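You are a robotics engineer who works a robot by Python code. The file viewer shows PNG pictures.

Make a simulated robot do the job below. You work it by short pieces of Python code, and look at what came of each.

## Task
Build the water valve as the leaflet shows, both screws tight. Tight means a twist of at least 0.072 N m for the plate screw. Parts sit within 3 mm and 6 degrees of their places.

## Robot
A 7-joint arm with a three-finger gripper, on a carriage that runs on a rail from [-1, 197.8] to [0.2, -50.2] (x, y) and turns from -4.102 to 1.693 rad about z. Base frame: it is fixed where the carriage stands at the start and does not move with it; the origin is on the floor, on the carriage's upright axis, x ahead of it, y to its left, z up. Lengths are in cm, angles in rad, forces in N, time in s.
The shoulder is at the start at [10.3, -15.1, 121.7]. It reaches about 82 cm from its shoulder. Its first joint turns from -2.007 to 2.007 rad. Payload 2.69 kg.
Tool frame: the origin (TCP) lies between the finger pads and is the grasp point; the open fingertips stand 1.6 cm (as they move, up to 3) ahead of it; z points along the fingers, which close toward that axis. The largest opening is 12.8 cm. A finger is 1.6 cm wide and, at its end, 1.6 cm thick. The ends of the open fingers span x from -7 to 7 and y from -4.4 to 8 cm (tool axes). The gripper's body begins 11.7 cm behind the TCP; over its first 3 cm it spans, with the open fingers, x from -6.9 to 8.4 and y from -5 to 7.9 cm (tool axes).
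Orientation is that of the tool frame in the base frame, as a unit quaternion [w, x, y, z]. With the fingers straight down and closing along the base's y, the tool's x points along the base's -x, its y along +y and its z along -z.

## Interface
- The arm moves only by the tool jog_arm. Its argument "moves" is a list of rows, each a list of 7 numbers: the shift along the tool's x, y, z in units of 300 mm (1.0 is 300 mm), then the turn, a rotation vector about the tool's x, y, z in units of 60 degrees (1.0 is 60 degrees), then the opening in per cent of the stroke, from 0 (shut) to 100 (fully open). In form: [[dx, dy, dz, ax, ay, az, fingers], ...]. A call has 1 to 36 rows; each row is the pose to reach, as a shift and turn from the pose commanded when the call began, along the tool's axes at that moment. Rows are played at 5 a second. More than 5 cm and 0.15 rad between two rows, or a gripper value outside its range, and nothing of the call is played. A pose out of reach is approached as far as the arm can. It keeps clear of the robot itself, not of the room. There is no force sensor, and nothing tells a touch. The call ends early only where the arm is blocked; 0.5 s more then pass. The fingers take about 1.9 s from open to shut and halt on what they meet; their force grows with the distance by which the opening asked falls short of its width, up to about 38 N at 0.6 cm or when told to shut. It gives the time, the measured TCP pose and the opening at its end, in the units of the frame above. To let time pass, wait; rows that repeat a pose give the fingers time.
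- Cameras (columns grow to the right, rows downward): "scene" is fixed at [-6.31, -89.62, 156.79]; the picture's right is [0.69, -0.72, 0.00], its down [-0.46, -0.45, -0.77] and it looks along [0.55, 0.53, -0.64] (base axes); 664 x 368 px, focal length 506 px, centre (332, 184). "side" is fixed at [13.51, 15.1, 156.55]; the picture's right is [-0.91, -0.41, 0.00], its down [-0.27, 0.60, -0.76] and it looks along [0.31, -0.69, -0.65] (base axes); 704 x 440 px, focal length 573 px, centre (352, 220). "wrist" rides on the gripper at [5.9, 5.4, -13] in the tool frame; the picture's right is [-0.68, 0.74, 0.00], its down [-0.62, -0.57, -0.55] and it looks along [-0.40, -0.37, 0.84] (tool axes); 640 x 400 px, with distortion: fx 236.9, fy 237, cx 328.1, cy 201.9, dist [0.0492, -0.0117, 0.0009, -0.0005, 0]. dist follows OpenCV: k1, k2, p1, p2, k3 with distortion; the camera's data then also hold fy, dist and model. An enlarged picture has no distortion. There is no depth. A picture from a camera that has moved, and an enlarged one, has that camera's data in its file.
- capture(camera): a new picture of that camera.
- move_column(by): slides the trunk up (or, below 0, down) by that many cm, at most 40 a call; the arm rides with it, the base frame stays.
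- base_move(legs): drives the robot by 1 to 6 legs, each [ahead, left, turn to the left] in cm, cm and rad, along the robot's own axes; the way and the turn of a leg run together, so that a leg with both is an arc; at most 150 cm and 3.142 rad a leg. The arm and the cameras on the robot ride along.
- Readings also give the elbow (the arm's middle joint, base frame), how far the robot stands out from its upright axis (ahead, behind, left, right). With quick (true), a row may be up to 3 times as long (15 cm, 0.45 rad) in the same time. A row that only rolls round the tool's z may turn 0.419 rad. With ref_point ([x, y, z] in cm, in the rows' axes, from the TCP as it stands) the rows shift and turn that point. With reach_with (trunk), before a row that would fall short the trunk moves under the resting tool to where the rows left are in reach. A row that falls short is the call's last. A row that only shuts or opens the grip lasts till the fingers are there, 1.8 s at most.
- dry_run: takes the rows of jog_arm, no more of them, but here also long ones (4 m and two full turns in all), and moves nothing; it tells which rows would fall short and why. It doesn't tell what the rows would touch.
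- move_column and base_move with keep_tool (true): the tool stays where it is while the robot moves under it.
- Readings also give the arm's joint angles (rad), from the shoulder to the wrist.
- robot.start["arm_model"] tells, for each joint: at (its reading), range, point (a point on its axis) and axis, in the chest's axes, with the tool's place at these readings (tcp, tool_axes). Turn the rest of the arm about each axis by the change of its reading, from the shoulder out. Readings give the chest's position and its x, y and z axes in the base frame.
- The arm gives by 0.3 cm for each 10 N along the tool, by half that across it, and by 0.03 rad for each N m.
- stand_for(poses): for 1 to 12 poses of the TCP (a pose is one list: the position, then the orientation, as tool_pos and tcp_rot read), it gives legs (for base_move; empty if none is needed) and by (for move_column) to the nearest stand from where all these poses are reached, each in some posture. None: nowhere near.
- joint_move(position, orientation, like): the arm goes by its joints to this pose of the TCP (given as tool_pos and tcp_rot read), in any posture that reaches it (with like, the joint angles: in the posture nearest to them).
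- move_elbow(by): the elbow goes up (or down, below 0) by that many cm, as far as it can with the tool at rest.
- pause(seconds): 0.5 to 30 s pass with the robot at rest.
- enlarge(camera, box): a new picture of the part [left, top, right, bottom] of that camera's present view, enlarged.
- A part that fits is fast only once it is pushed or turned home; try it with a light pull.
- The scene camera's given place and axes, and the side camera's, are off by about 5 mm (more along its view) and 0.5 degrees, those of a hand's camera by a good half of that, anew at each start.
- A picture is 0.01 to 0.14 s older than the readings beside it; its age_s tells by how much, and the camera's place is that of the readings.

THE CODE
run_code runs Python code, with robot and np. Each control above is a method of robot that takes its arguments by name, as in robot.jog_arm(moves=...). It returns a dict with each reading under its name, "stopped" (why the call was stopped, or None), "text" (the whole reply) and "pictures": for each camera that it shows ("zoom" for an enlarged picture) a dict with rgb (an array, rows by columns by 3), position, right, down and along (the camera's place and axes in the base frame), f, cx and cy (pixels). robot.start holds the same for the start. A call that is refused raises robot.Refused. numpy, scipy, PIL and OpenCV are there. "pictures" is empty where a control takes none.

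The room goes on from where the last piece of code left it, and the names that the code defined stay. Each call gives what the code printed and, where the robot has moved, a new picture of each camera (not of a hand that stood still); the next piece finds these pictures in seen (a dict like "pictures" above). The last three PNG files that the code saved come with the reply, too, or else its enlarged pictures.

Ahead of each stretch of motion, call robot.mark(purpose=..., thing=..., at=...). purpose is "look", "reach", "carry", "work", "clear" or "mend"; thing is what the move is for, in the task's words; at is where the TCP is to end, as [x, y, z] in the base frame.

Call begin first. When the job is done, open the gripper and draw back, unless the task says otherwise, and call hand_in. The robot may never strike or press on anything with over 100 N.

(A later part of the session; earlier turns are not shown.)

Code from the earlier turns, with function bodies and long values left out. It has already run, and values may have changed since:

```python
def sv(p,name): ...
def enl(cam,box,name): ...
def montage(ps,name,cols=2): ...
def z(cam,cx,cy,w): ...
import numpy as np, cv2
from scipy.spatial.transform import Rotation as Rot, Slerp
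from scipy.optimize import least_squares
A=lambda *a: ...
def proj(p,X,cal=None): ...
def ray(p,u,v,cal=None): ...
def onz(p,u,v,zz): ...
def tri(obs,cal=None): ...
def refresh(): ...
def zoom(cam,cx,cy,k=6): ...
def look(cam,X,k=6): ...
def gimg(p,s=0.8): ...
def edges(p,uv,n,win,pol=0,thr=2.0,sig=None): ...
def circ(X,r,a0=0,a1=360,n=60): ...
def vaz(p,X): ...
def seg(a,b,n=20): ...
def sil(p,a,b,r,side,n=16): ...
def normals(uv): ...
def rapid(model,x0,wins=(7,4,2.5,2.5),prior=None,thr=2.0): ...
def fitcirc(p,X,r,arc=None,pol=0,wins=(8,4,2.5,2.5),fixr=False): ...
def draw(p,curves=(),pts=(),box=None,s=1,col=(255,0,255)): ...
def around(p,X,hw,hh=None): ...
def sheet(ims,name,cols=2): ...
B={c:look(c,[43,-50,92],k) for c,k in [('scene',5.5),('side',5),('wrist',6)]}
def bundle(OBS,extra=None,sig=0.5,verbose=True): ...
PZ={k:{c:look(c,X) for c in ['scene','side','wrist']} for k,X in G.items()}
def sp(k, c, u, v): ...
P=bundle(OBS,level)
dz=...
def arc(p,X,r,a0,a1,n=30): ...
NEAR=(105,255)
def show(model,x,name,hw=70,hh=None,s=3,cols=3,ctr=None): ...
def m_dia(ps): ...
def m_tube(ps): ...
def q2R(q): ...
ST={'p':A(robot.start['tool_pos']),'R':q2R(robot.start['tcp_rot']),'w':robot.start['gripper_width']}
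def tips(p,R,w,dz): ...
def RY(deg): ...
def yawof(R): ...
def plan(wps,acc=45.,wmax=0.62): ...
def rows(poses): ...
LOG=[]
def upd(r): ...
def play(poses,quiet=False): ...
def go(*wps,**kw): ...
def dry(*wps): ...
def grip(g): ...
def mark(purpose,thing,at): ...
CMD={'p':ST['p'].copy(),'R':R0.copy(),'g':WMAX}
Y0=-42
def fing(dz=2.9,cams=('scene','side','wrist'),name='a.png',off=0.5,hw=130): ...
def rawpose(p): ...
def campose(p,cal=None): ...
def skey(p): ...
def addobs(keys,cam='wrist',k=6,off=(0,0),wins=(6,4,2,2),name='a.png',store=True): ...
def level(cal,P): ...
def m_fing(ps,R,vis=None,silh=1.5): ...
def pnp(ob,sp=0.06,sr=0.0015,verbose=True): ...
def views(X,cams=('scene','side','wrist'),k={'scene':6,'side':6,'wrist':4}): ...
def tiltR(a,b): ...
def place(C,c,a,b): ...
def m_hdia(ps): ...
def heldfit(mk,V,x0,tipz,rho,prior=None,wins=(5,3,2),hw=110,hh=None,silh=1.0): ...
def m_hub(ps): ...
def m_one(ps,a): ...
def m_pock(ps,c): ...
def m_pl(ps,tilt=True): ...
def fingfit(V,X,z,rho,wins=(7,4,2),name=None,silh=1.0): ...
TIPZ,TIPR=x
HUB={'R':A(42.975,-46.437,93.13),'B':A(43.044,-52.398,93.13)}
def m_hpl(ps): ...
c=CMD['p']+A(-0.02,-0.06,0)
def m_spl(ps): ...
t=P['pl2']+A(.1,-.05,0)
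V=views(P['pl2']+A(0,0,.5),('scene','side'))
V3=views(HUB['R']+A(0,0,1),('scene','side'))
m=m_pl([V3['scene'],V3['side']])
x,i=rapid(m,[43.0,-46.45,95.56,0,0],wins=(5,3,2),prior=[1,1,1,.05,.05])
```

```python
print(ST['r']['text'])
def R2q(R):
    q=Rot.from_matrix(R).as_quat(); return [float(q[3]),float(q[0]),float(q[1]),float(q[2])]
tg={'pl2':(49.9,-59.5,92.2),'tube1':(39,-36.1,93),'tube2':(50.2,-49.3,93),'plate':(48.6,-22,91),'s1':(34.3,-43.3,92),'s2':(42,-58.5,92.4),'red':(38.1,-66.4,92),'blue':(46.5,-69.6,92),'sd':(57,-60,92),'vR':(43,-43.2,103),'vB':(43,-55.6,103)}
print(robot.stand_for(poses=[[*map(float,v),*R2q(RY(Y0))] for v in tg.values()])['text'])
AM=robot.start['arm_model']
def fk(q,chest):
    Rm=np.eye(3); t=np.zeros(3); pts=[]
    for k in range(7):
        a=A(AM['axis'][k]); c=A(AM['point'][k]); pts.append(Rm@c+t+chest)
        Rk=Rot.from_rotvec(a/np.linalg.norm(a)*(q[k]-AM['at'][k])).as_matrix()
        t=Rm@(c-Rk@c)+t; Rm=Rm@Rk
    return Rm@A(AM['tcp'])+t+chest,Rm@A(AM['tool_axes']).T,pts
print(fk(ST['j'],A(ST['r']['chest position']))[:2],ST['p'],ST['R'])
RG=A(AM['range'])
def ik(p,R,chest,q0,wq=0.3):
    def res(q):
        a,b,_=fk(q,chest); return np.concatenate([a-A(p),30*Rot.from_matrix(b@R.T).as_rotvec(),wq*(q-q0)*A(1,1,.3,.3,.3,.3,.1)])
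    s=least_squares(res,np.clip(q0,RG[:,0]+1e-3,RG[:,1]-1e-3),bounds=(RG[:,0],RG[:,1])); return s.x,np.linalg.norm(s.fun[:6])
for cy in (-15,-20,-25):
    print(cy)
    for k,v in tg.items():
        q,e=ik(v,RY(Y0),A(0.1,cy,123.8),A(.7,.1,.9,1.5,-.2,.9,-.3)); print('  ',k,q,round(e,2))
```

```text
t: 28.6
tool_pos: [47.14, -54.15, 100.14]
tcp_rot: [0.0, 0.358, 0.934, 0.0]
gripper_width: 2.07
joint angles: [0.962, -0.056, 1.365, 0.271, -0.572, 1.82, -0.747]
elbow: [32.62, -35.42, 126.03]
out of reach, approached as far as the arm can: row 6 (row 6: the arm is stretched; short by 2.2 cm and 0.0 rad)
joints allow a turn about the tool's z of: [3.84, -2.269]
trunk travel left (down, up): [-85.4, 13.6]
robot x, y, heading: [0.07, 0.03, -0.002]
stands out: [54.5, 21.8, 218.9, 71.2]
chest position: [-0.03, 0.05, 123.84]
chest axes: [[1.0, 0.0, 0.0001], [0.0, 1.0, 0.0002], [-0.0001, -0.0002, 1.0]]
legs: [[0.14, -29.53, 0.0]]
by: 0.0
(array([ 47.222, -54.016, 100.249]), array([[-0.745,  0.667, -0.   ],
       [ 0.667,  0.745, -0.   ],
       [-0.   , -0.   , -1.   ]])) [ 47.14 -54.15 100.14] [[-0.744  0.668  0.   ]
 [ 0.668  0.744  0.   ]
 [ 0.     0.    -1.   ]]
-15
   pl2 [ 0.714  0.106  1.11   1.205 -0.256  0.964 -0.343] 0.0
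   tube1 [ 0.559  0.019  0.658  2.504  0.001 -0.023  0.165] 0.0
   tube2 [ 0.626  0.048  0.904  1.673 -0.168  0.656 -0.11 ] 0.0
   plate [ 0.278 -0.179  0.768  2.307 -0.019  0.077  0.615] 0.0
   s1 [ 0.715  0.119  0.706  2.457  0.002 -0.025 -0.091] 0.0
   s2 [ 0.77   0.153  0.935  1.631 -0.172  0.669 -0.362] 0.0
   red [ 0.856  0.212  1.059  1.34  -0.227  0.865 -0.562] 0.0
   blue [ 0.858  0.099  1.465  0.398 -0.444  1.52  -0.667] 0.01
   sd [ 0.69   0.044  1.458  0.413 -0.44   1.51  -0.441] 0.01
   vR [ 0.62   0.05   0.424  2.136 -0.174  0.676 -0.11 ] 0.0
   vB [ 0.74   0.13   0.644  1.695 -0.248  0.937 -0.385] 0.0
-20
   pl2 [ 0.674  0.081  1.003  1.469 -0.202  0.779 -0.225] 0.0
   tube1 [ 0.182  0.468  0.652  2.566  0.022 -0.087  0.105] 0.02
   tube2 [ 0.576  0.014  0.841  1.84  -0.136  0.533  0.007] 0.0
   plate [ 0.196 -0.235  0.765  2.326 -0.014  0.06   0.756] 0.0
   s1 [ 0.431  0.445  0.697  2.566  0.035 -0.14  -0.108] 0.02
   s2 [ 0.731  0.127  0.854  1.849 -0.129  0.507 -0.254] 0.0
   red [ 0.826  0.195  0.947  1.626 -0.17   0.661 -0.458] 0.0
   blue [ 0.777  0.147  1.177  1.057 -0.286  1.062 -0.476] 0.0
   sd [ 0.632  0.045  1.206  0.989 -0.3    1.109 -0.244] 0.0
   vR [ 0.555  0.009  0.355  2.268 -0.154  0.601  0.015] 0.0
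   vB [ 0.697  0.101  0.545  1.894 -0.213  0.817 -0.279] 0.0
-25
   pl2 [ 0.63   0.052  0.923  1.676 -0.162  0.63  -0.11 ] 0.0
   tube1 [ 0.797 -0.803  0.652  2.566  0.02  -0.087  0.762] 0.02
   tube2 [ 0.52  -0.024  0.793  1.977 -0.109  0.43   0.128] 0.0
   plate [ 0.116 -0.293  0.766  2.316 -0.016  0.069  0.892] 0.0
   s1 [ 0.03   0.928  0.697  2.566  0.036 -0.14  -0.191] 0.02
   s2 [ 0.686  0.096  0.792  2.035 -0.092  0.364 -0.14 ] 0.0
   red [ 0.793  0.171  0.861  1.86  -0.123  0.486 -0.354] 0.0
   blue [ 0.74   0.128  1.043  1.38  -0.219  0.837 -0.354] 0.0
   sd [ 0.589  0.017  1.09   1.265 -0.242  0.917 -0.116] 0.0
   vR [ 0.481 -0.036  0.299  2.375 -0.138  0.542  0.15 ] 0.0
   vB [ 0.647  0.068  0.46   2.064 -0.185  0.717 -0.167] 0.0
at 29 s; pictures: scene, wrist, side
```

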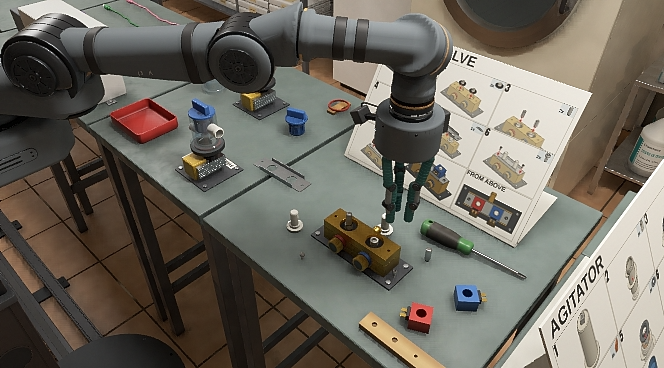

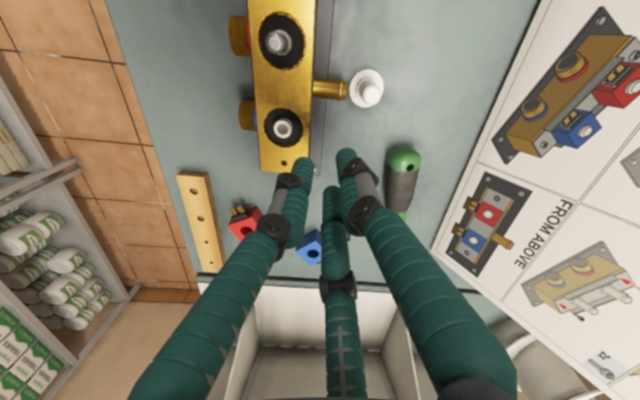

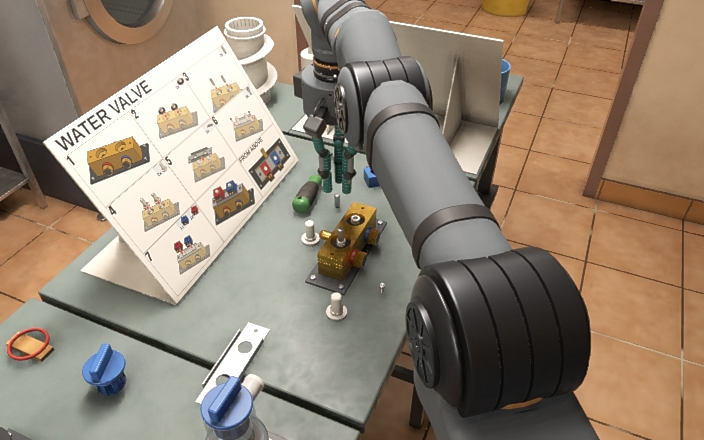

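```python
def play(poses,quiet=False,**kw):
    while poses:
        ch,poses=poses[:36],poses[36:]
        rw=rows(ch)
        if np.linalg.norm(ch[-1][0]-CMD['p'])>3 or Rot.from_matrix(CMD['R'].T@ch[-1][1]).magnitude()>0.3:
            d=robot.dry_run(moves=rw)
            if 'every row is in reach' not in d['text']: raise RuntimeError('dry run: '+d['text'])
        r=robot.jog_arm(moves=rw,**kw); CMD.update(p=ch[-1][0].copy(),R=ch[-1][1].copy(),g=ch[-1][2]); upd(r)
        LOG.append((r['t'],CMD['p'].copy(),CMD['R'].copy(),CMD['g'],ST['p'].copy(),ST['R'].copy(),ST['w'],ST['j'].copy()))
        if not quiet or r['stopped']:
            print('t',r['t'],'rows',len(ch),'cmd',CMD['p'],'err',ST['p']-CMD['p'],'rot err',np.degrees(Rot.from_matrix(ST['R']@CMD['R'].T).as_rotvec()),'w',ST['w'],'j',ST['j'])
        if r['stopped'] or 'out of reach' in r['text']:
            print('STOPPED',r['stopped'],r['text']); raise RuntimeError('stopped')
    return r
mark('reach','second plunger',[P['pl2'][0]+.1,P['pl2'][1],92.2])
r=robot.base_move(legs=[[0.05,-11,0]],keep_tool=True); upd(r); print(r['text'])
V=views(ST['p']+A(0,0,-2.8),('scene','side')); xf=fingfit(V,ST['p']+A(-.15,.05,0),ST['p'][2]-2.9,1.86,name='a.png',wins=(9,6,4,2))
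print(np.degrees(Rot.from_matrix(ST['R']@CMD['R'].T).as_rotvec()))
```

```text
t: 31.9
tool_pos: [47.23, -54.17, 100.25]
tcp_rot: [-0.001, 0.358, 0.934, 0.0]
gripper_width: 2.07
joint angles: [1.745, -1.183, 1.477, 0.019, -0.672, 2.019, -0.503]
elbow: [28.01, -41.83, 122.99]
trunk travel left (down, up): [-85.5, 13.5]
robot x, y, heading: [0.03, -11.16, 0.002]
stands out: [54.5, 21.8, 229.9, 60.2]
chest position: [0.07, -10.94, 123.84]
chest axes: [[1.0, 0.0, -0.0004], [0.0, 1.0, 0.0], [0.0004, 0.0, 1.0]]
fingers [ 47.099 -54.076  97.247   1.841  -0.001] 0.29 0.93 vs cmd [-2.856  5.498  2.947]
[0.041 0.107 0.057]
at 32 s; pictures: scene, wrist, side, a.png
```

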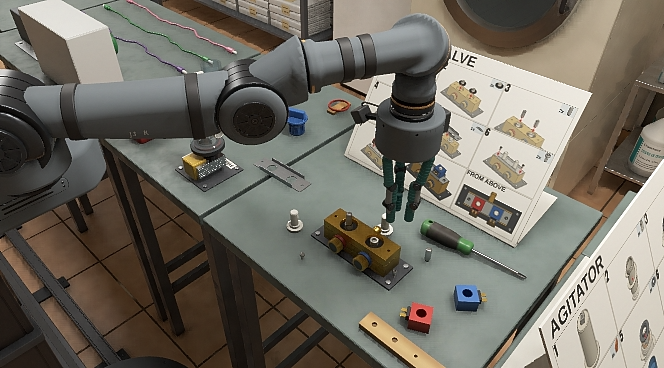

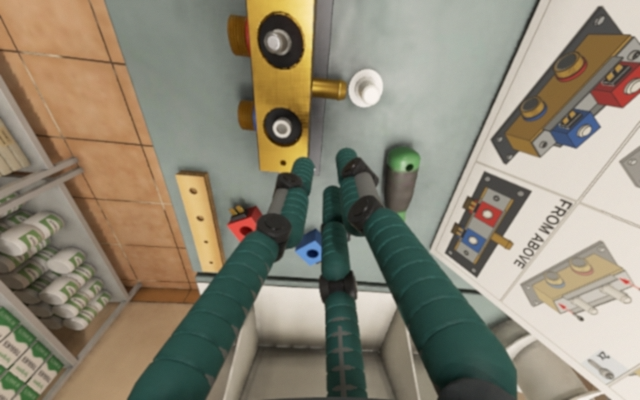

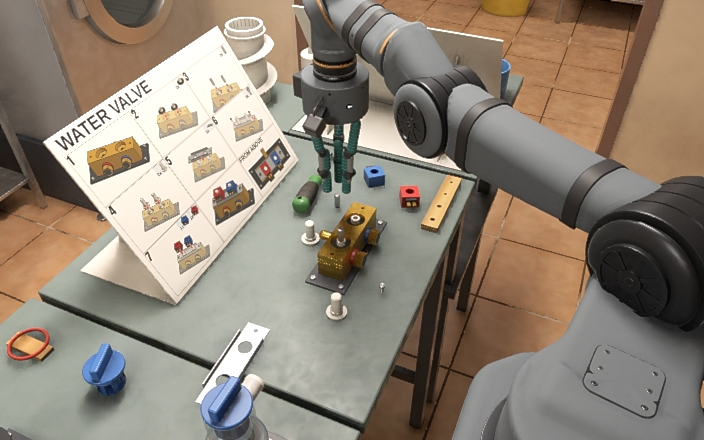

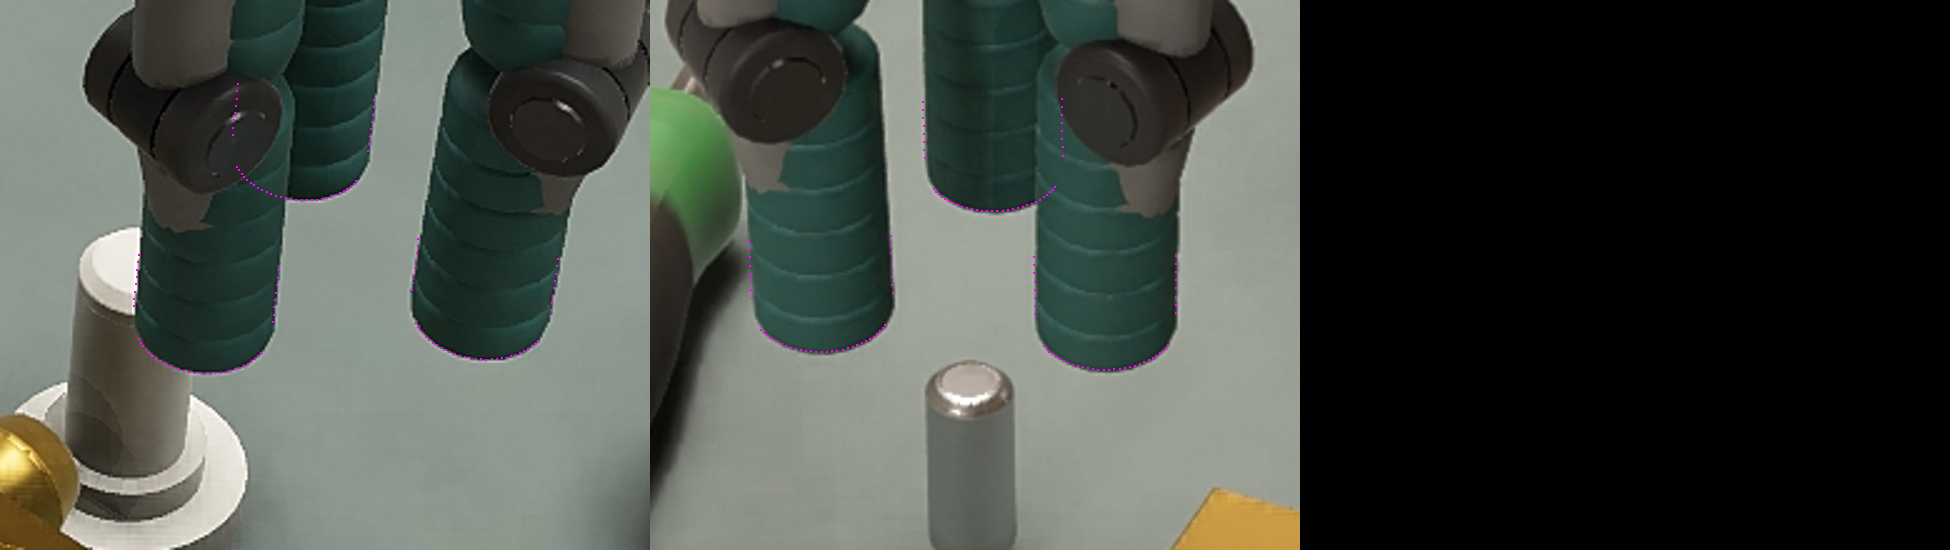

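```python
CMD.update(p=A(47.18,-54.1,100.08),R=RY(Y0),g=2.1)
t=P['pl2']+A(.08,-.03,0)
W=[dict(p=[t[0],t[1],99.0],b=3.5),dict(p=[t[0],t[1],94.3],v=10)]
r=dry(*W); print(r.keys())
```

```text
6 every row is in reach
dict_keys(['stopped', 'text', 'every row is in reach', 'pictures'])
at 32 s; pictures: scene, wrist, side
```

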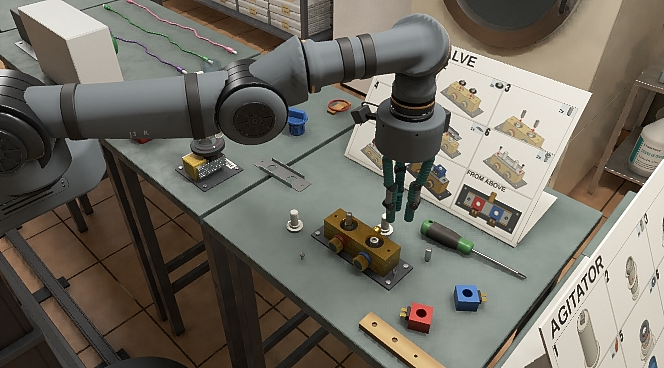

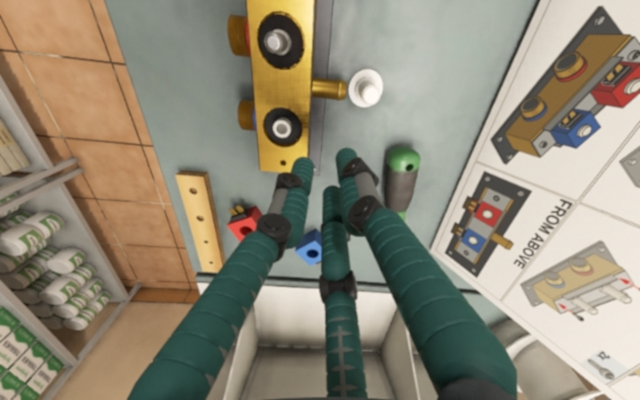

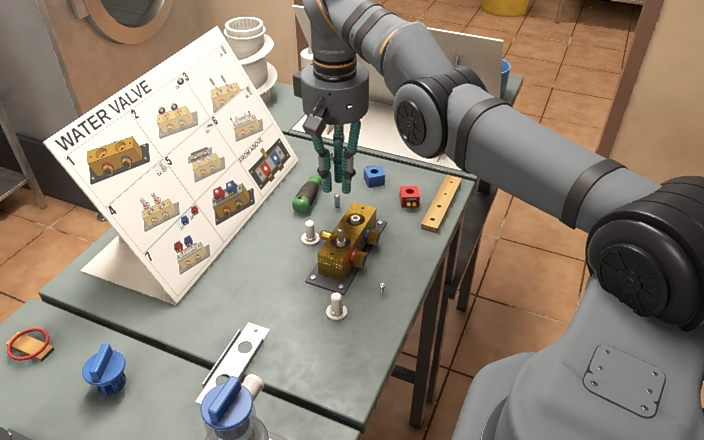

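```python
go(dict(p=[t[0],t[1],99.0],b=3.5,v=12),dict(p=[t[0],t[1],94.7],v=8))
V=views(P['pl2']+A(0,0,.8),('scene','side')); xf=fingfit(V,P['pl2'],91.87,1.85,name='a.png',wins=(9,6,4,2))
```

```text
t 33.6 rows 6 cmd [ 49.935 -59.554  94.7  ] err [-0.015 -0.116 -0.04 ] rot err [0.148 0.066 0.057] w 2.07 j [ 1.353 -0.663  1.459  0.298 -0.501  1.66  -0.456]
fingers [ 49.724 -59.57   91.842   1.837   0.004] 0.18 0.88 vs cmd [-0.211 -0.016 -2.858]
at 34 s; pictures: scene, wrist, side, a.png
```

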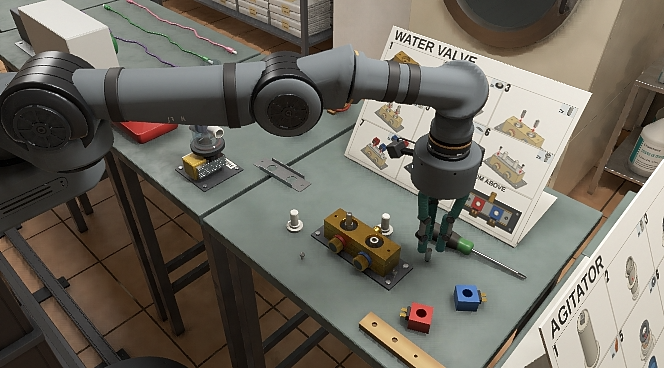

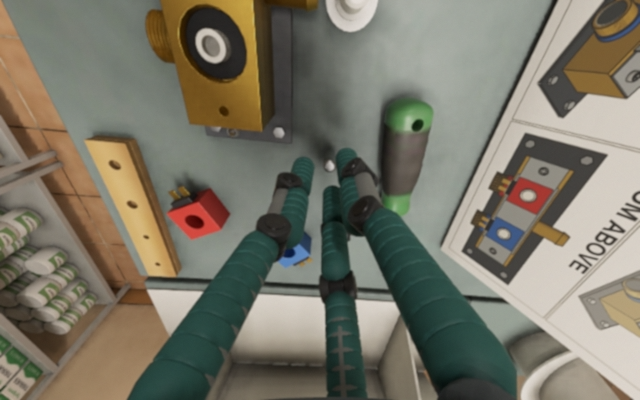

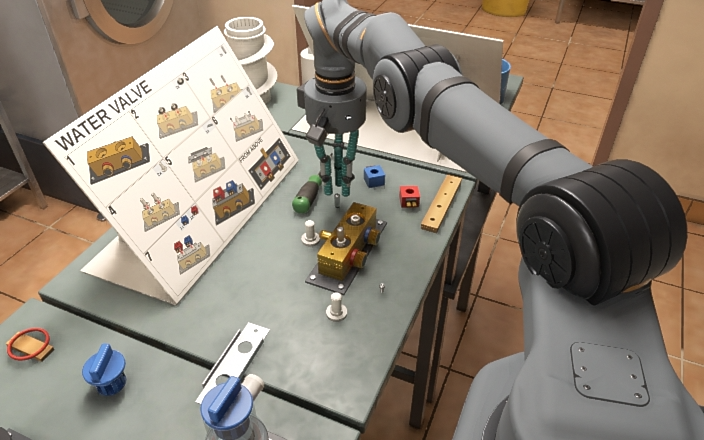

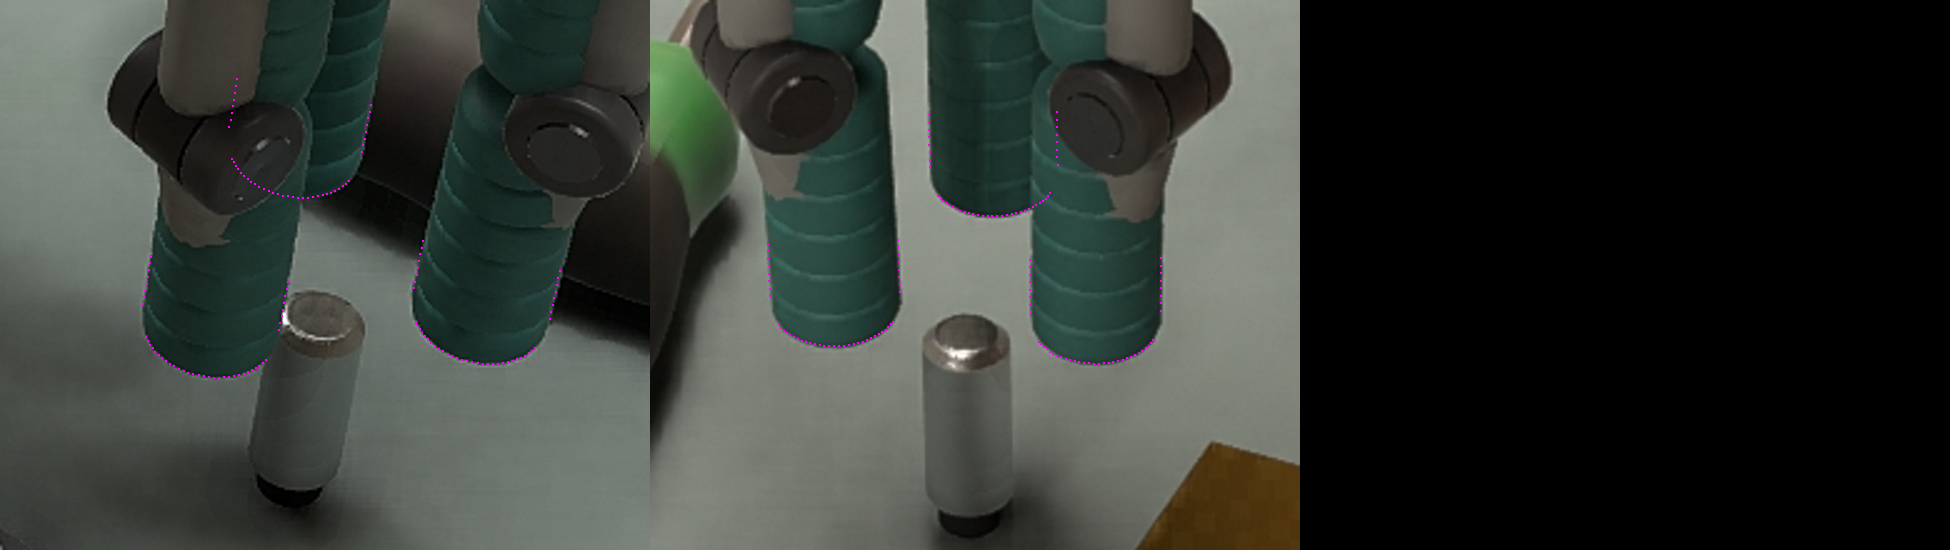

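```python
d=P['pl2']-xf[:3]
ps=plan([dict(p=CMD['p']+A(d[0],d[1],-1.0),b=.5,v=5),dict(p=CMD['p']+A(d[0],d[1],-2.44),g=1.9,v=5)])
play(ps+[(ps[-1][0],ps[-1][1],0.8)])
assert 0.9<ST['w']<1.2
V=views(P['pl2']+A(0,0,-1),('scene','side'))
x,xf=heldfit(m_hpl,V,[*P['pl2'][:2],87.91,0,0],89.5,1.3,prior=[1,1,1,.05,.05],hh=100)
assert np.hypot(x[3],x[4])<0.07
dz=CMD['p'][2]-x[2]; t=HUB['B']+A(.15,0,0)
mark('carry','second plunger',[t[0],t[1],92.7+dz])
go(dict(p=CMD['p']*A(1,1,0)+A(0,0,100.3),b=3),dict(p=[t[0],t[1],100.3],b=2.2),dict(p=[t[0],t[1],93.55+dz],v=6))
V=views(HUB['B']+A(0,0,1.5),('scene','side'))
x,xf=heldfit(m_hpl,V,[*HUB['B'][:2],93.55,x[3],x[4]],95.13,1.31,prior=[1,1,1,.05,.05],hh=100,wins=(7,4,2))
print(HUB['B'])
```

```text
t 35.4 rows 5 cmd [ 50.065 -59.507  92.26 ] err [ 0.125 -0.033  0.02 ] rot err [0.082 0.214 0.164] w 1.09 j [ 1.332 -0.641  1.511  0.286 -0.478  1.609 -0.438]
part [ 49.891 -59.473  87.918] tilt [2.602 3.141] [] 0.22 0.86
fingers [ 49.95  -59.494  89.55    1.313   0.001] 0.19 0.73 vs cmd [-0.115  0.013 -2.71 ]
Traceback (most recent call last):
  File "code38", line 8, in <module>
    assert np.hypot(x[3],x[4])<0.07
           ^^^^^^^^^^^^^^^^^^^^^^^^
AssertionError
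at 35 s; pictures: scene, wrist, side, a.png
```

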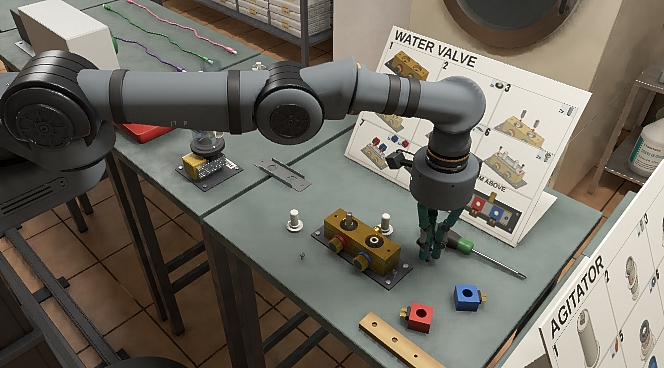

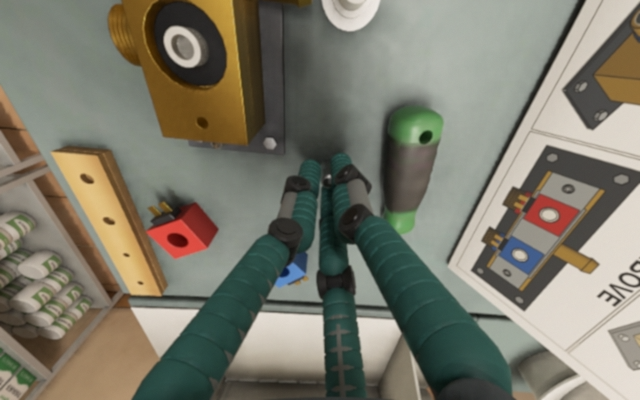

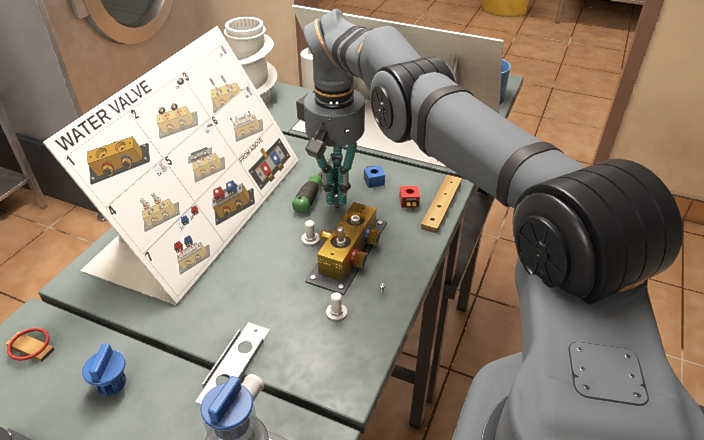

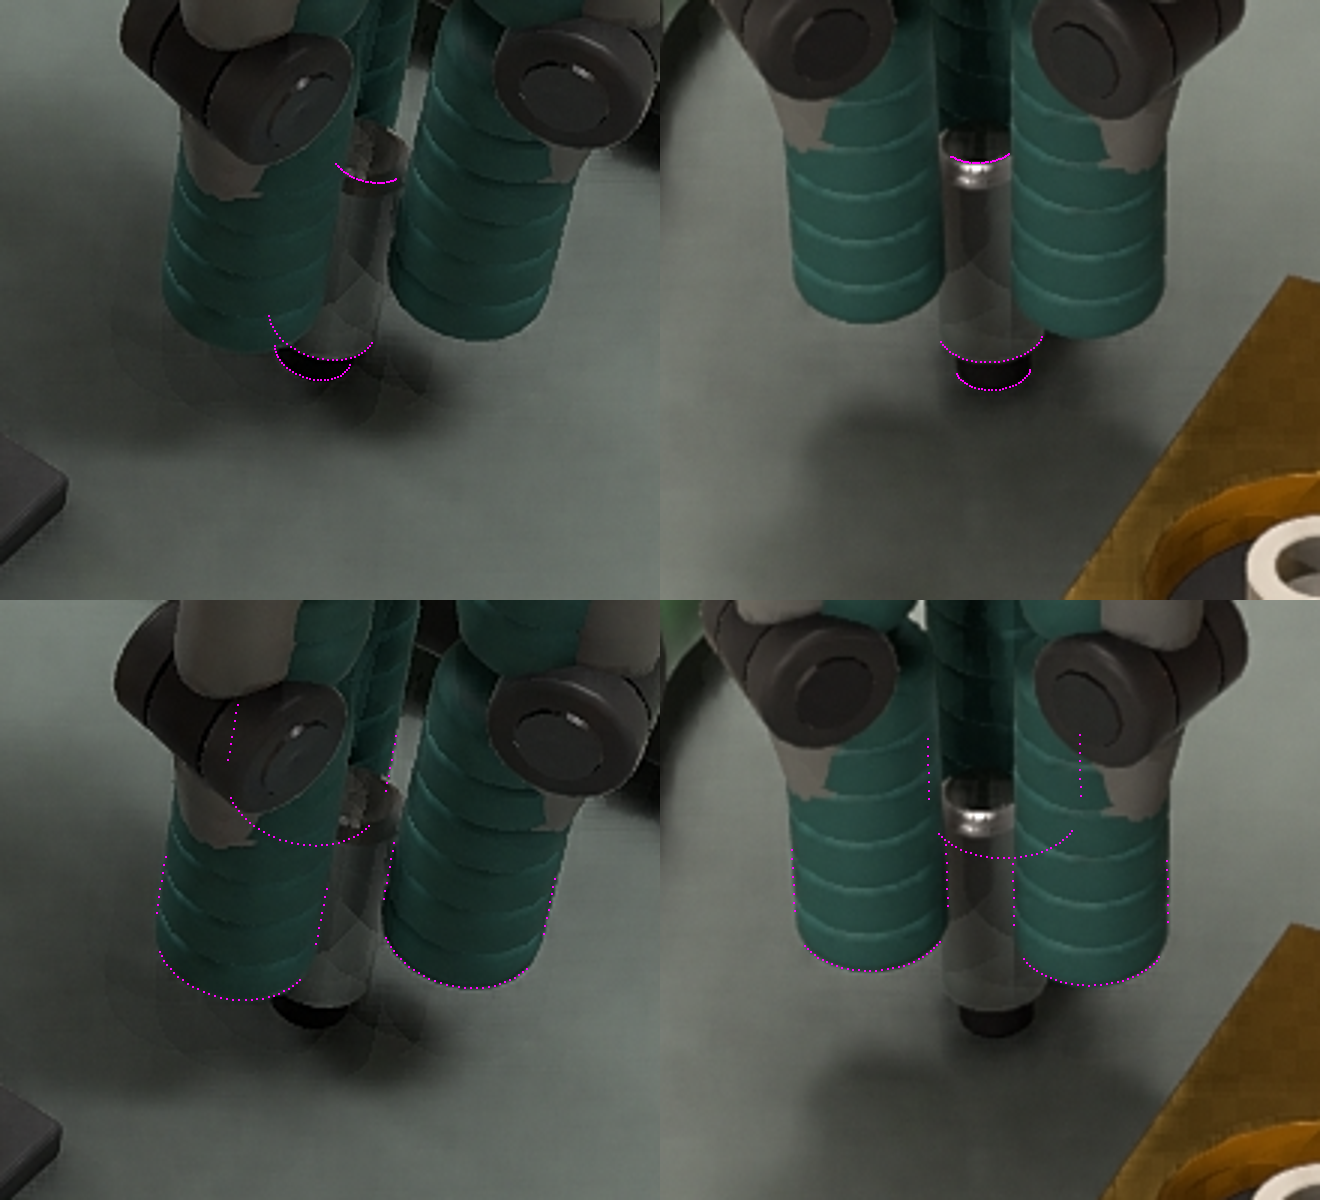

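```python
Rc=tiltR(x[3],x[4]).T; off=Rc@(x[:3]-CMD['p']+A(0.115,0,0)); Rn=Rc@RY(Y0)
t=HUB['B']+A(.14,0,.42)-off
mark('carry','second plunger',t+A(0,0,-.9))
go(dict(p=CMD['p']*A(1,1,0)+A(0,0,100.3),b=3),dict(p=[t[0],t[1],100.3],R=Rn,b=2.2),dict(p=t,v=6))
V=views(HUB['B']+A(0,0,1.5),('scene','side'))
x,xf=heldfit(m_hpl,V,[*HUB['B'][:2],93.55,0,0],95.13,1.31,prior=[1,1,1,.05,.05],hh=100,wins=(7,4,2))
print(HUB['B'])
```

```text
t 37.5 rows 8 cmd [ 43.005 -52.235  97.886] err [ 0.115 -0.095  0.084] rot err [ 0.221  0.126 -0.088] w 1.09 j [ 1.955 -1.401  1.059  1.049 -0.316  1.131 -0.124]
part [ 43.101 -52.462  93.517] tilt [-3.24  -1.112] [] 0.18 0.94
fingers [ 43.055 -52.363  95.132   1.3    -0.007] 0.35 0.68 vs cmd [ 0.05  -0.127 -2.754]
[ 43.044 -52.398  93.13 ]
at 37 s; pictures: scene, wrist, side, a.png
```

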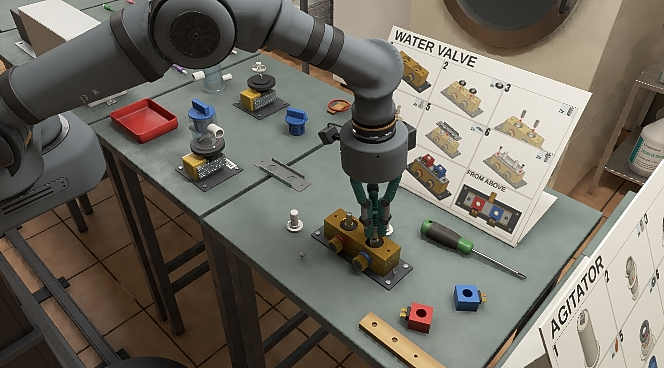

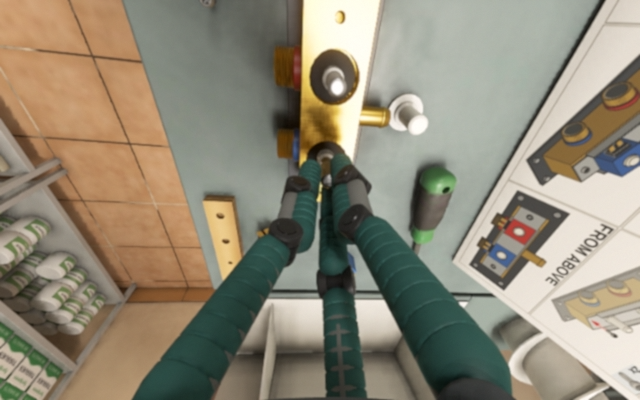

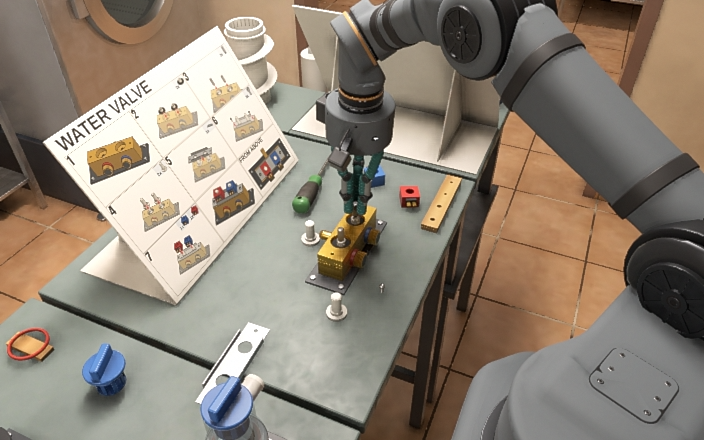

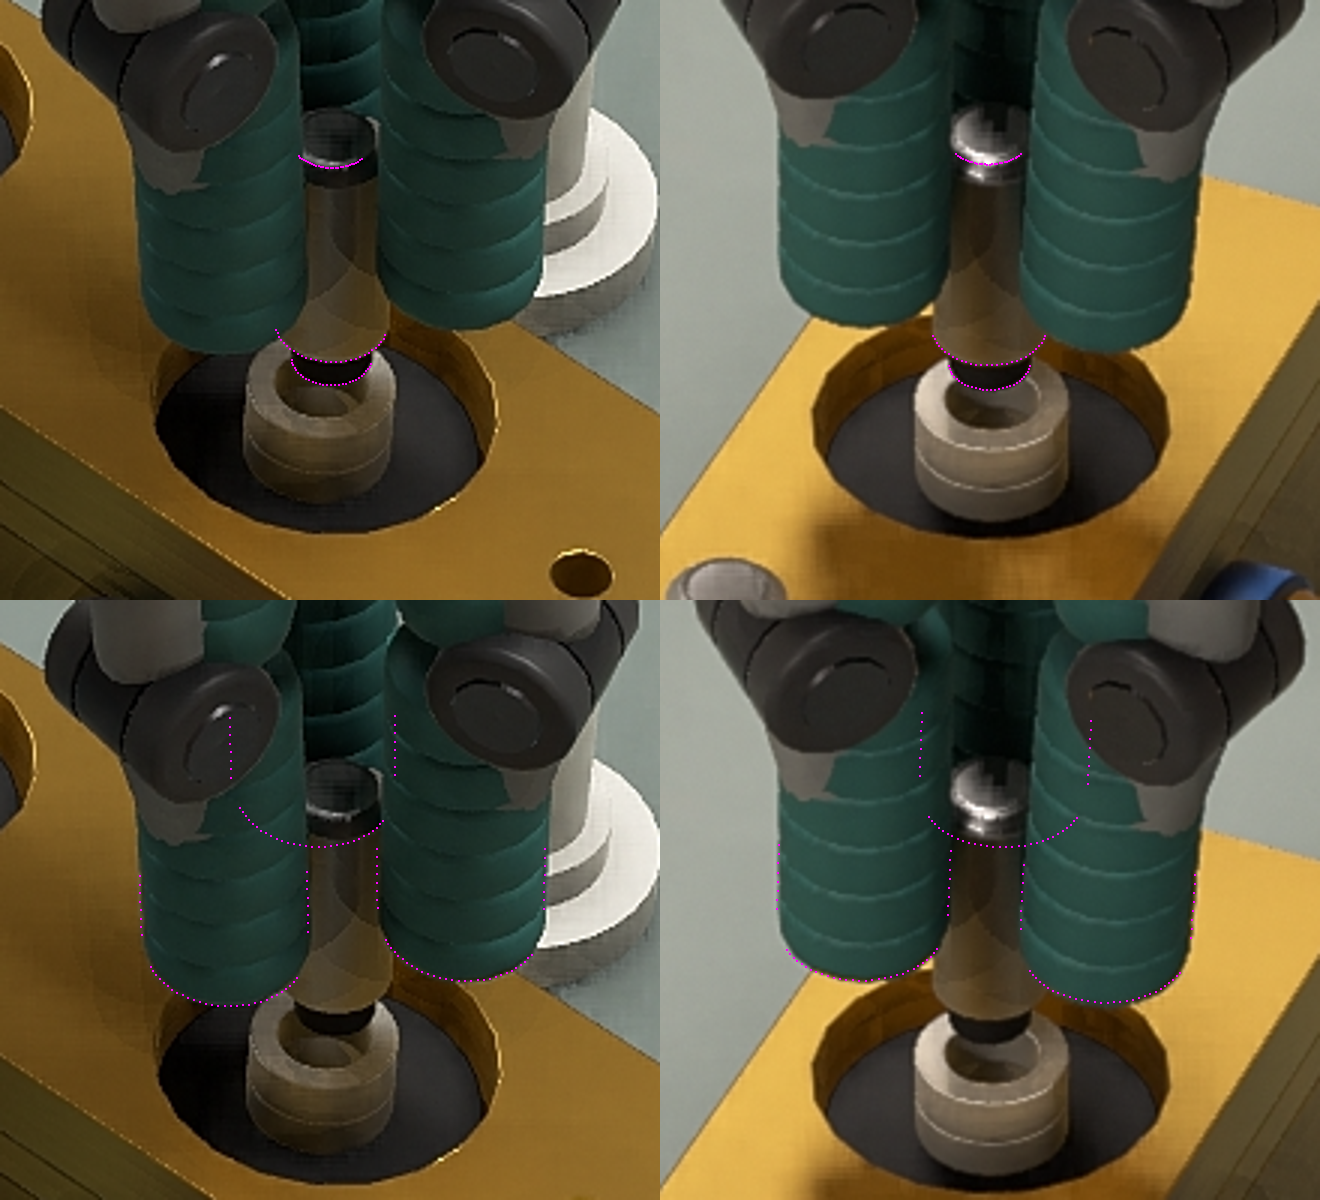

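```python
def about(pt,Rc,shift):
    return dict(p=A(pt)+Rc@(CMD['p']-A(pt))+A(shift),R=Rc@CMD['R'])
Rc=tiltR(np.radians(3.0),np.radians(1.5)); d=HUB['B']-x[:3]
go(dict(**about(x[:3],Rc,[d[0],d[1],-.2]),v=1))
V=views(HUB['B']+A(0,0,1.5),('scene','side'))
x,xf=heldfit(m_hpl,V,[*HUB['B'][:2],93.32,0,0],94.93,1.31,prior=[1,1,1,.05,.05],hh=100,wins=(5,3,2))
print(HUB['B'])
```

```text
t 38.3 rows 2 cmd [ 43.062 -52.401  97.693] err [ 0.158 -0.049  0.027] rot err [ 0.008  0.135 -0.043] w 1.09 j [ 1.847 -1.265  1.058  1.054 -0.3    1.19  -0.187]
part [ 43.059 -52.357  93.346] tilt [-0.187  0.368] [] 0.16 0.91
fingers [ 43.055 -52.363  94.967   1.299   0.003] 0.28 0.76 vs cmd [-0.008  0.038 -2.726]
[ 43.044 -52.398  93.13 ]
at 38 s; pictures: scene, wrist, side, a.png
```

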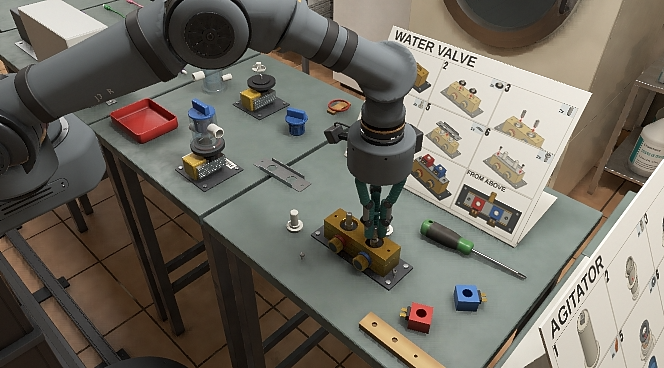

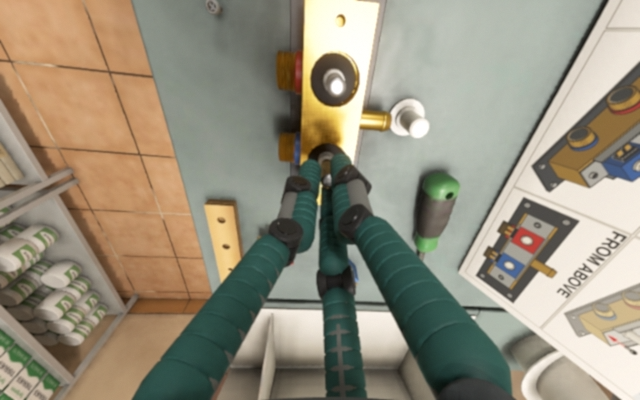

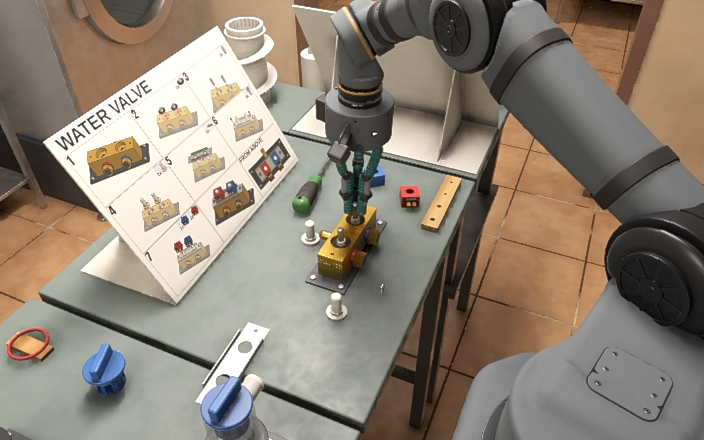

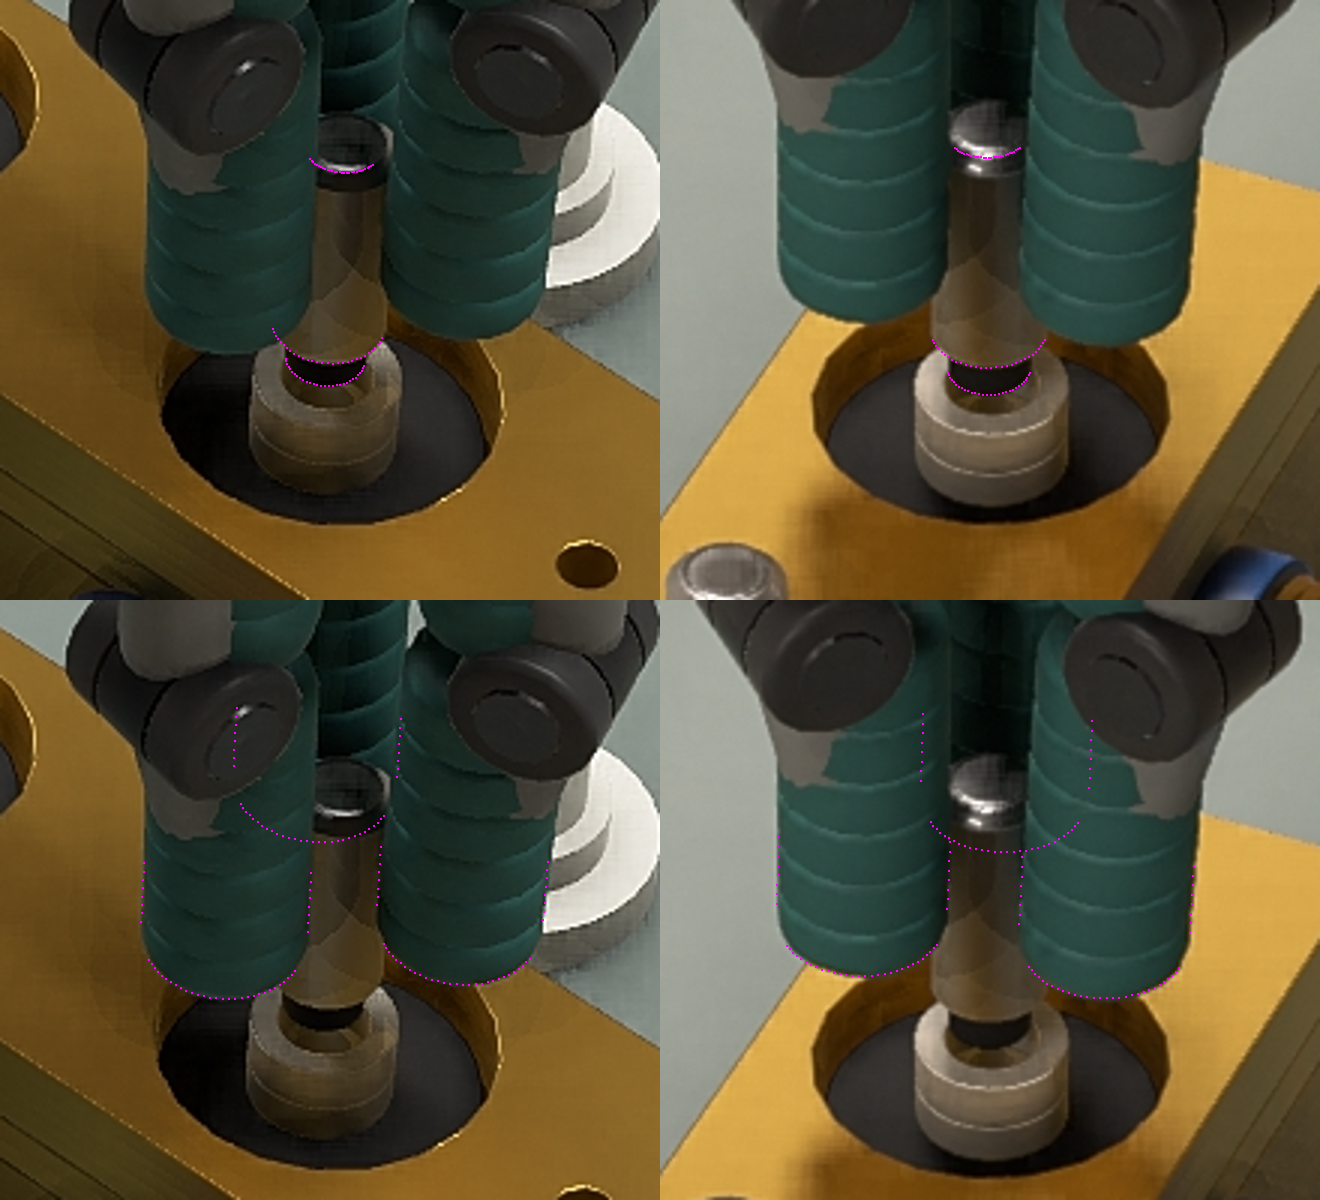

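```python
c=CMD['p']+A(-0.015,-0.04,0)
go(dict(p=c+A(0,0,-.1),v=1.5,b=.05),dict(p=c+A(0,0,-0.78),v=1.5))
V=views(HUB['B']+A(0,0,1),('scene','side'))
x,xf=heldfit(m_spl,V,[*HUB['B'][:2],92.7,0.0,0.0],94.3,1.3,prior=[1,1,1,.05,.05],hh=100)
def xring(c,r,n=40):
    t=np.linspace(0,2*np.pi,n); return A(c)+r*np.stack([0*t,np.cos(t),np.sin(t)],1)
print(tri([(B['scene'],838/2,290/2),(B['side'],412/2,448/2)]))
m=lambda x:[(B['side'],sil(B['side'],[45.6,x[0],x[1]],[46.4,x[0],x[1]],x[2],s),0) for s in (1,-1)]+[(B['scene'],sil(B['scene'],[45.9,x[0],x[1]],[46.4,x[0],x[1]],x[2],s),0) for s in (1,)]
sheet([draw(B[c],[xring([47.0,-49.4,90.6],.85),xring([47.6,-49.4,90.6],.65)],box=around(B[c],[47.5,-49.4,90.6],90,70),s=3) for c in B],'b.png',3)
```

```text
t 39.1 rows 3 cmd [ 43.047 -52.441  96.913] err [ 0.123 -0.169  0.237] rot err [ 0.071 -0.013  0.106] w 1.09 j [ 1.775 -1.185  1.03   1.159 -0.269  1.096 -0.169]
part [ 43.024 -52.482  92.697] tilt [-0.535 -0.152] [] 0.15 0.92
fingers [ 43.018 -52.47   94.311   1.298  -0.002] 0.29 0.75 vs cmd [-0.029 -0.03  -2.601]
(array([ 48.285, -49.383,  89.981]), array([0.095, 0.095]))
at 39 s; pictures: scene, wrist, side, a.png, b.png
```

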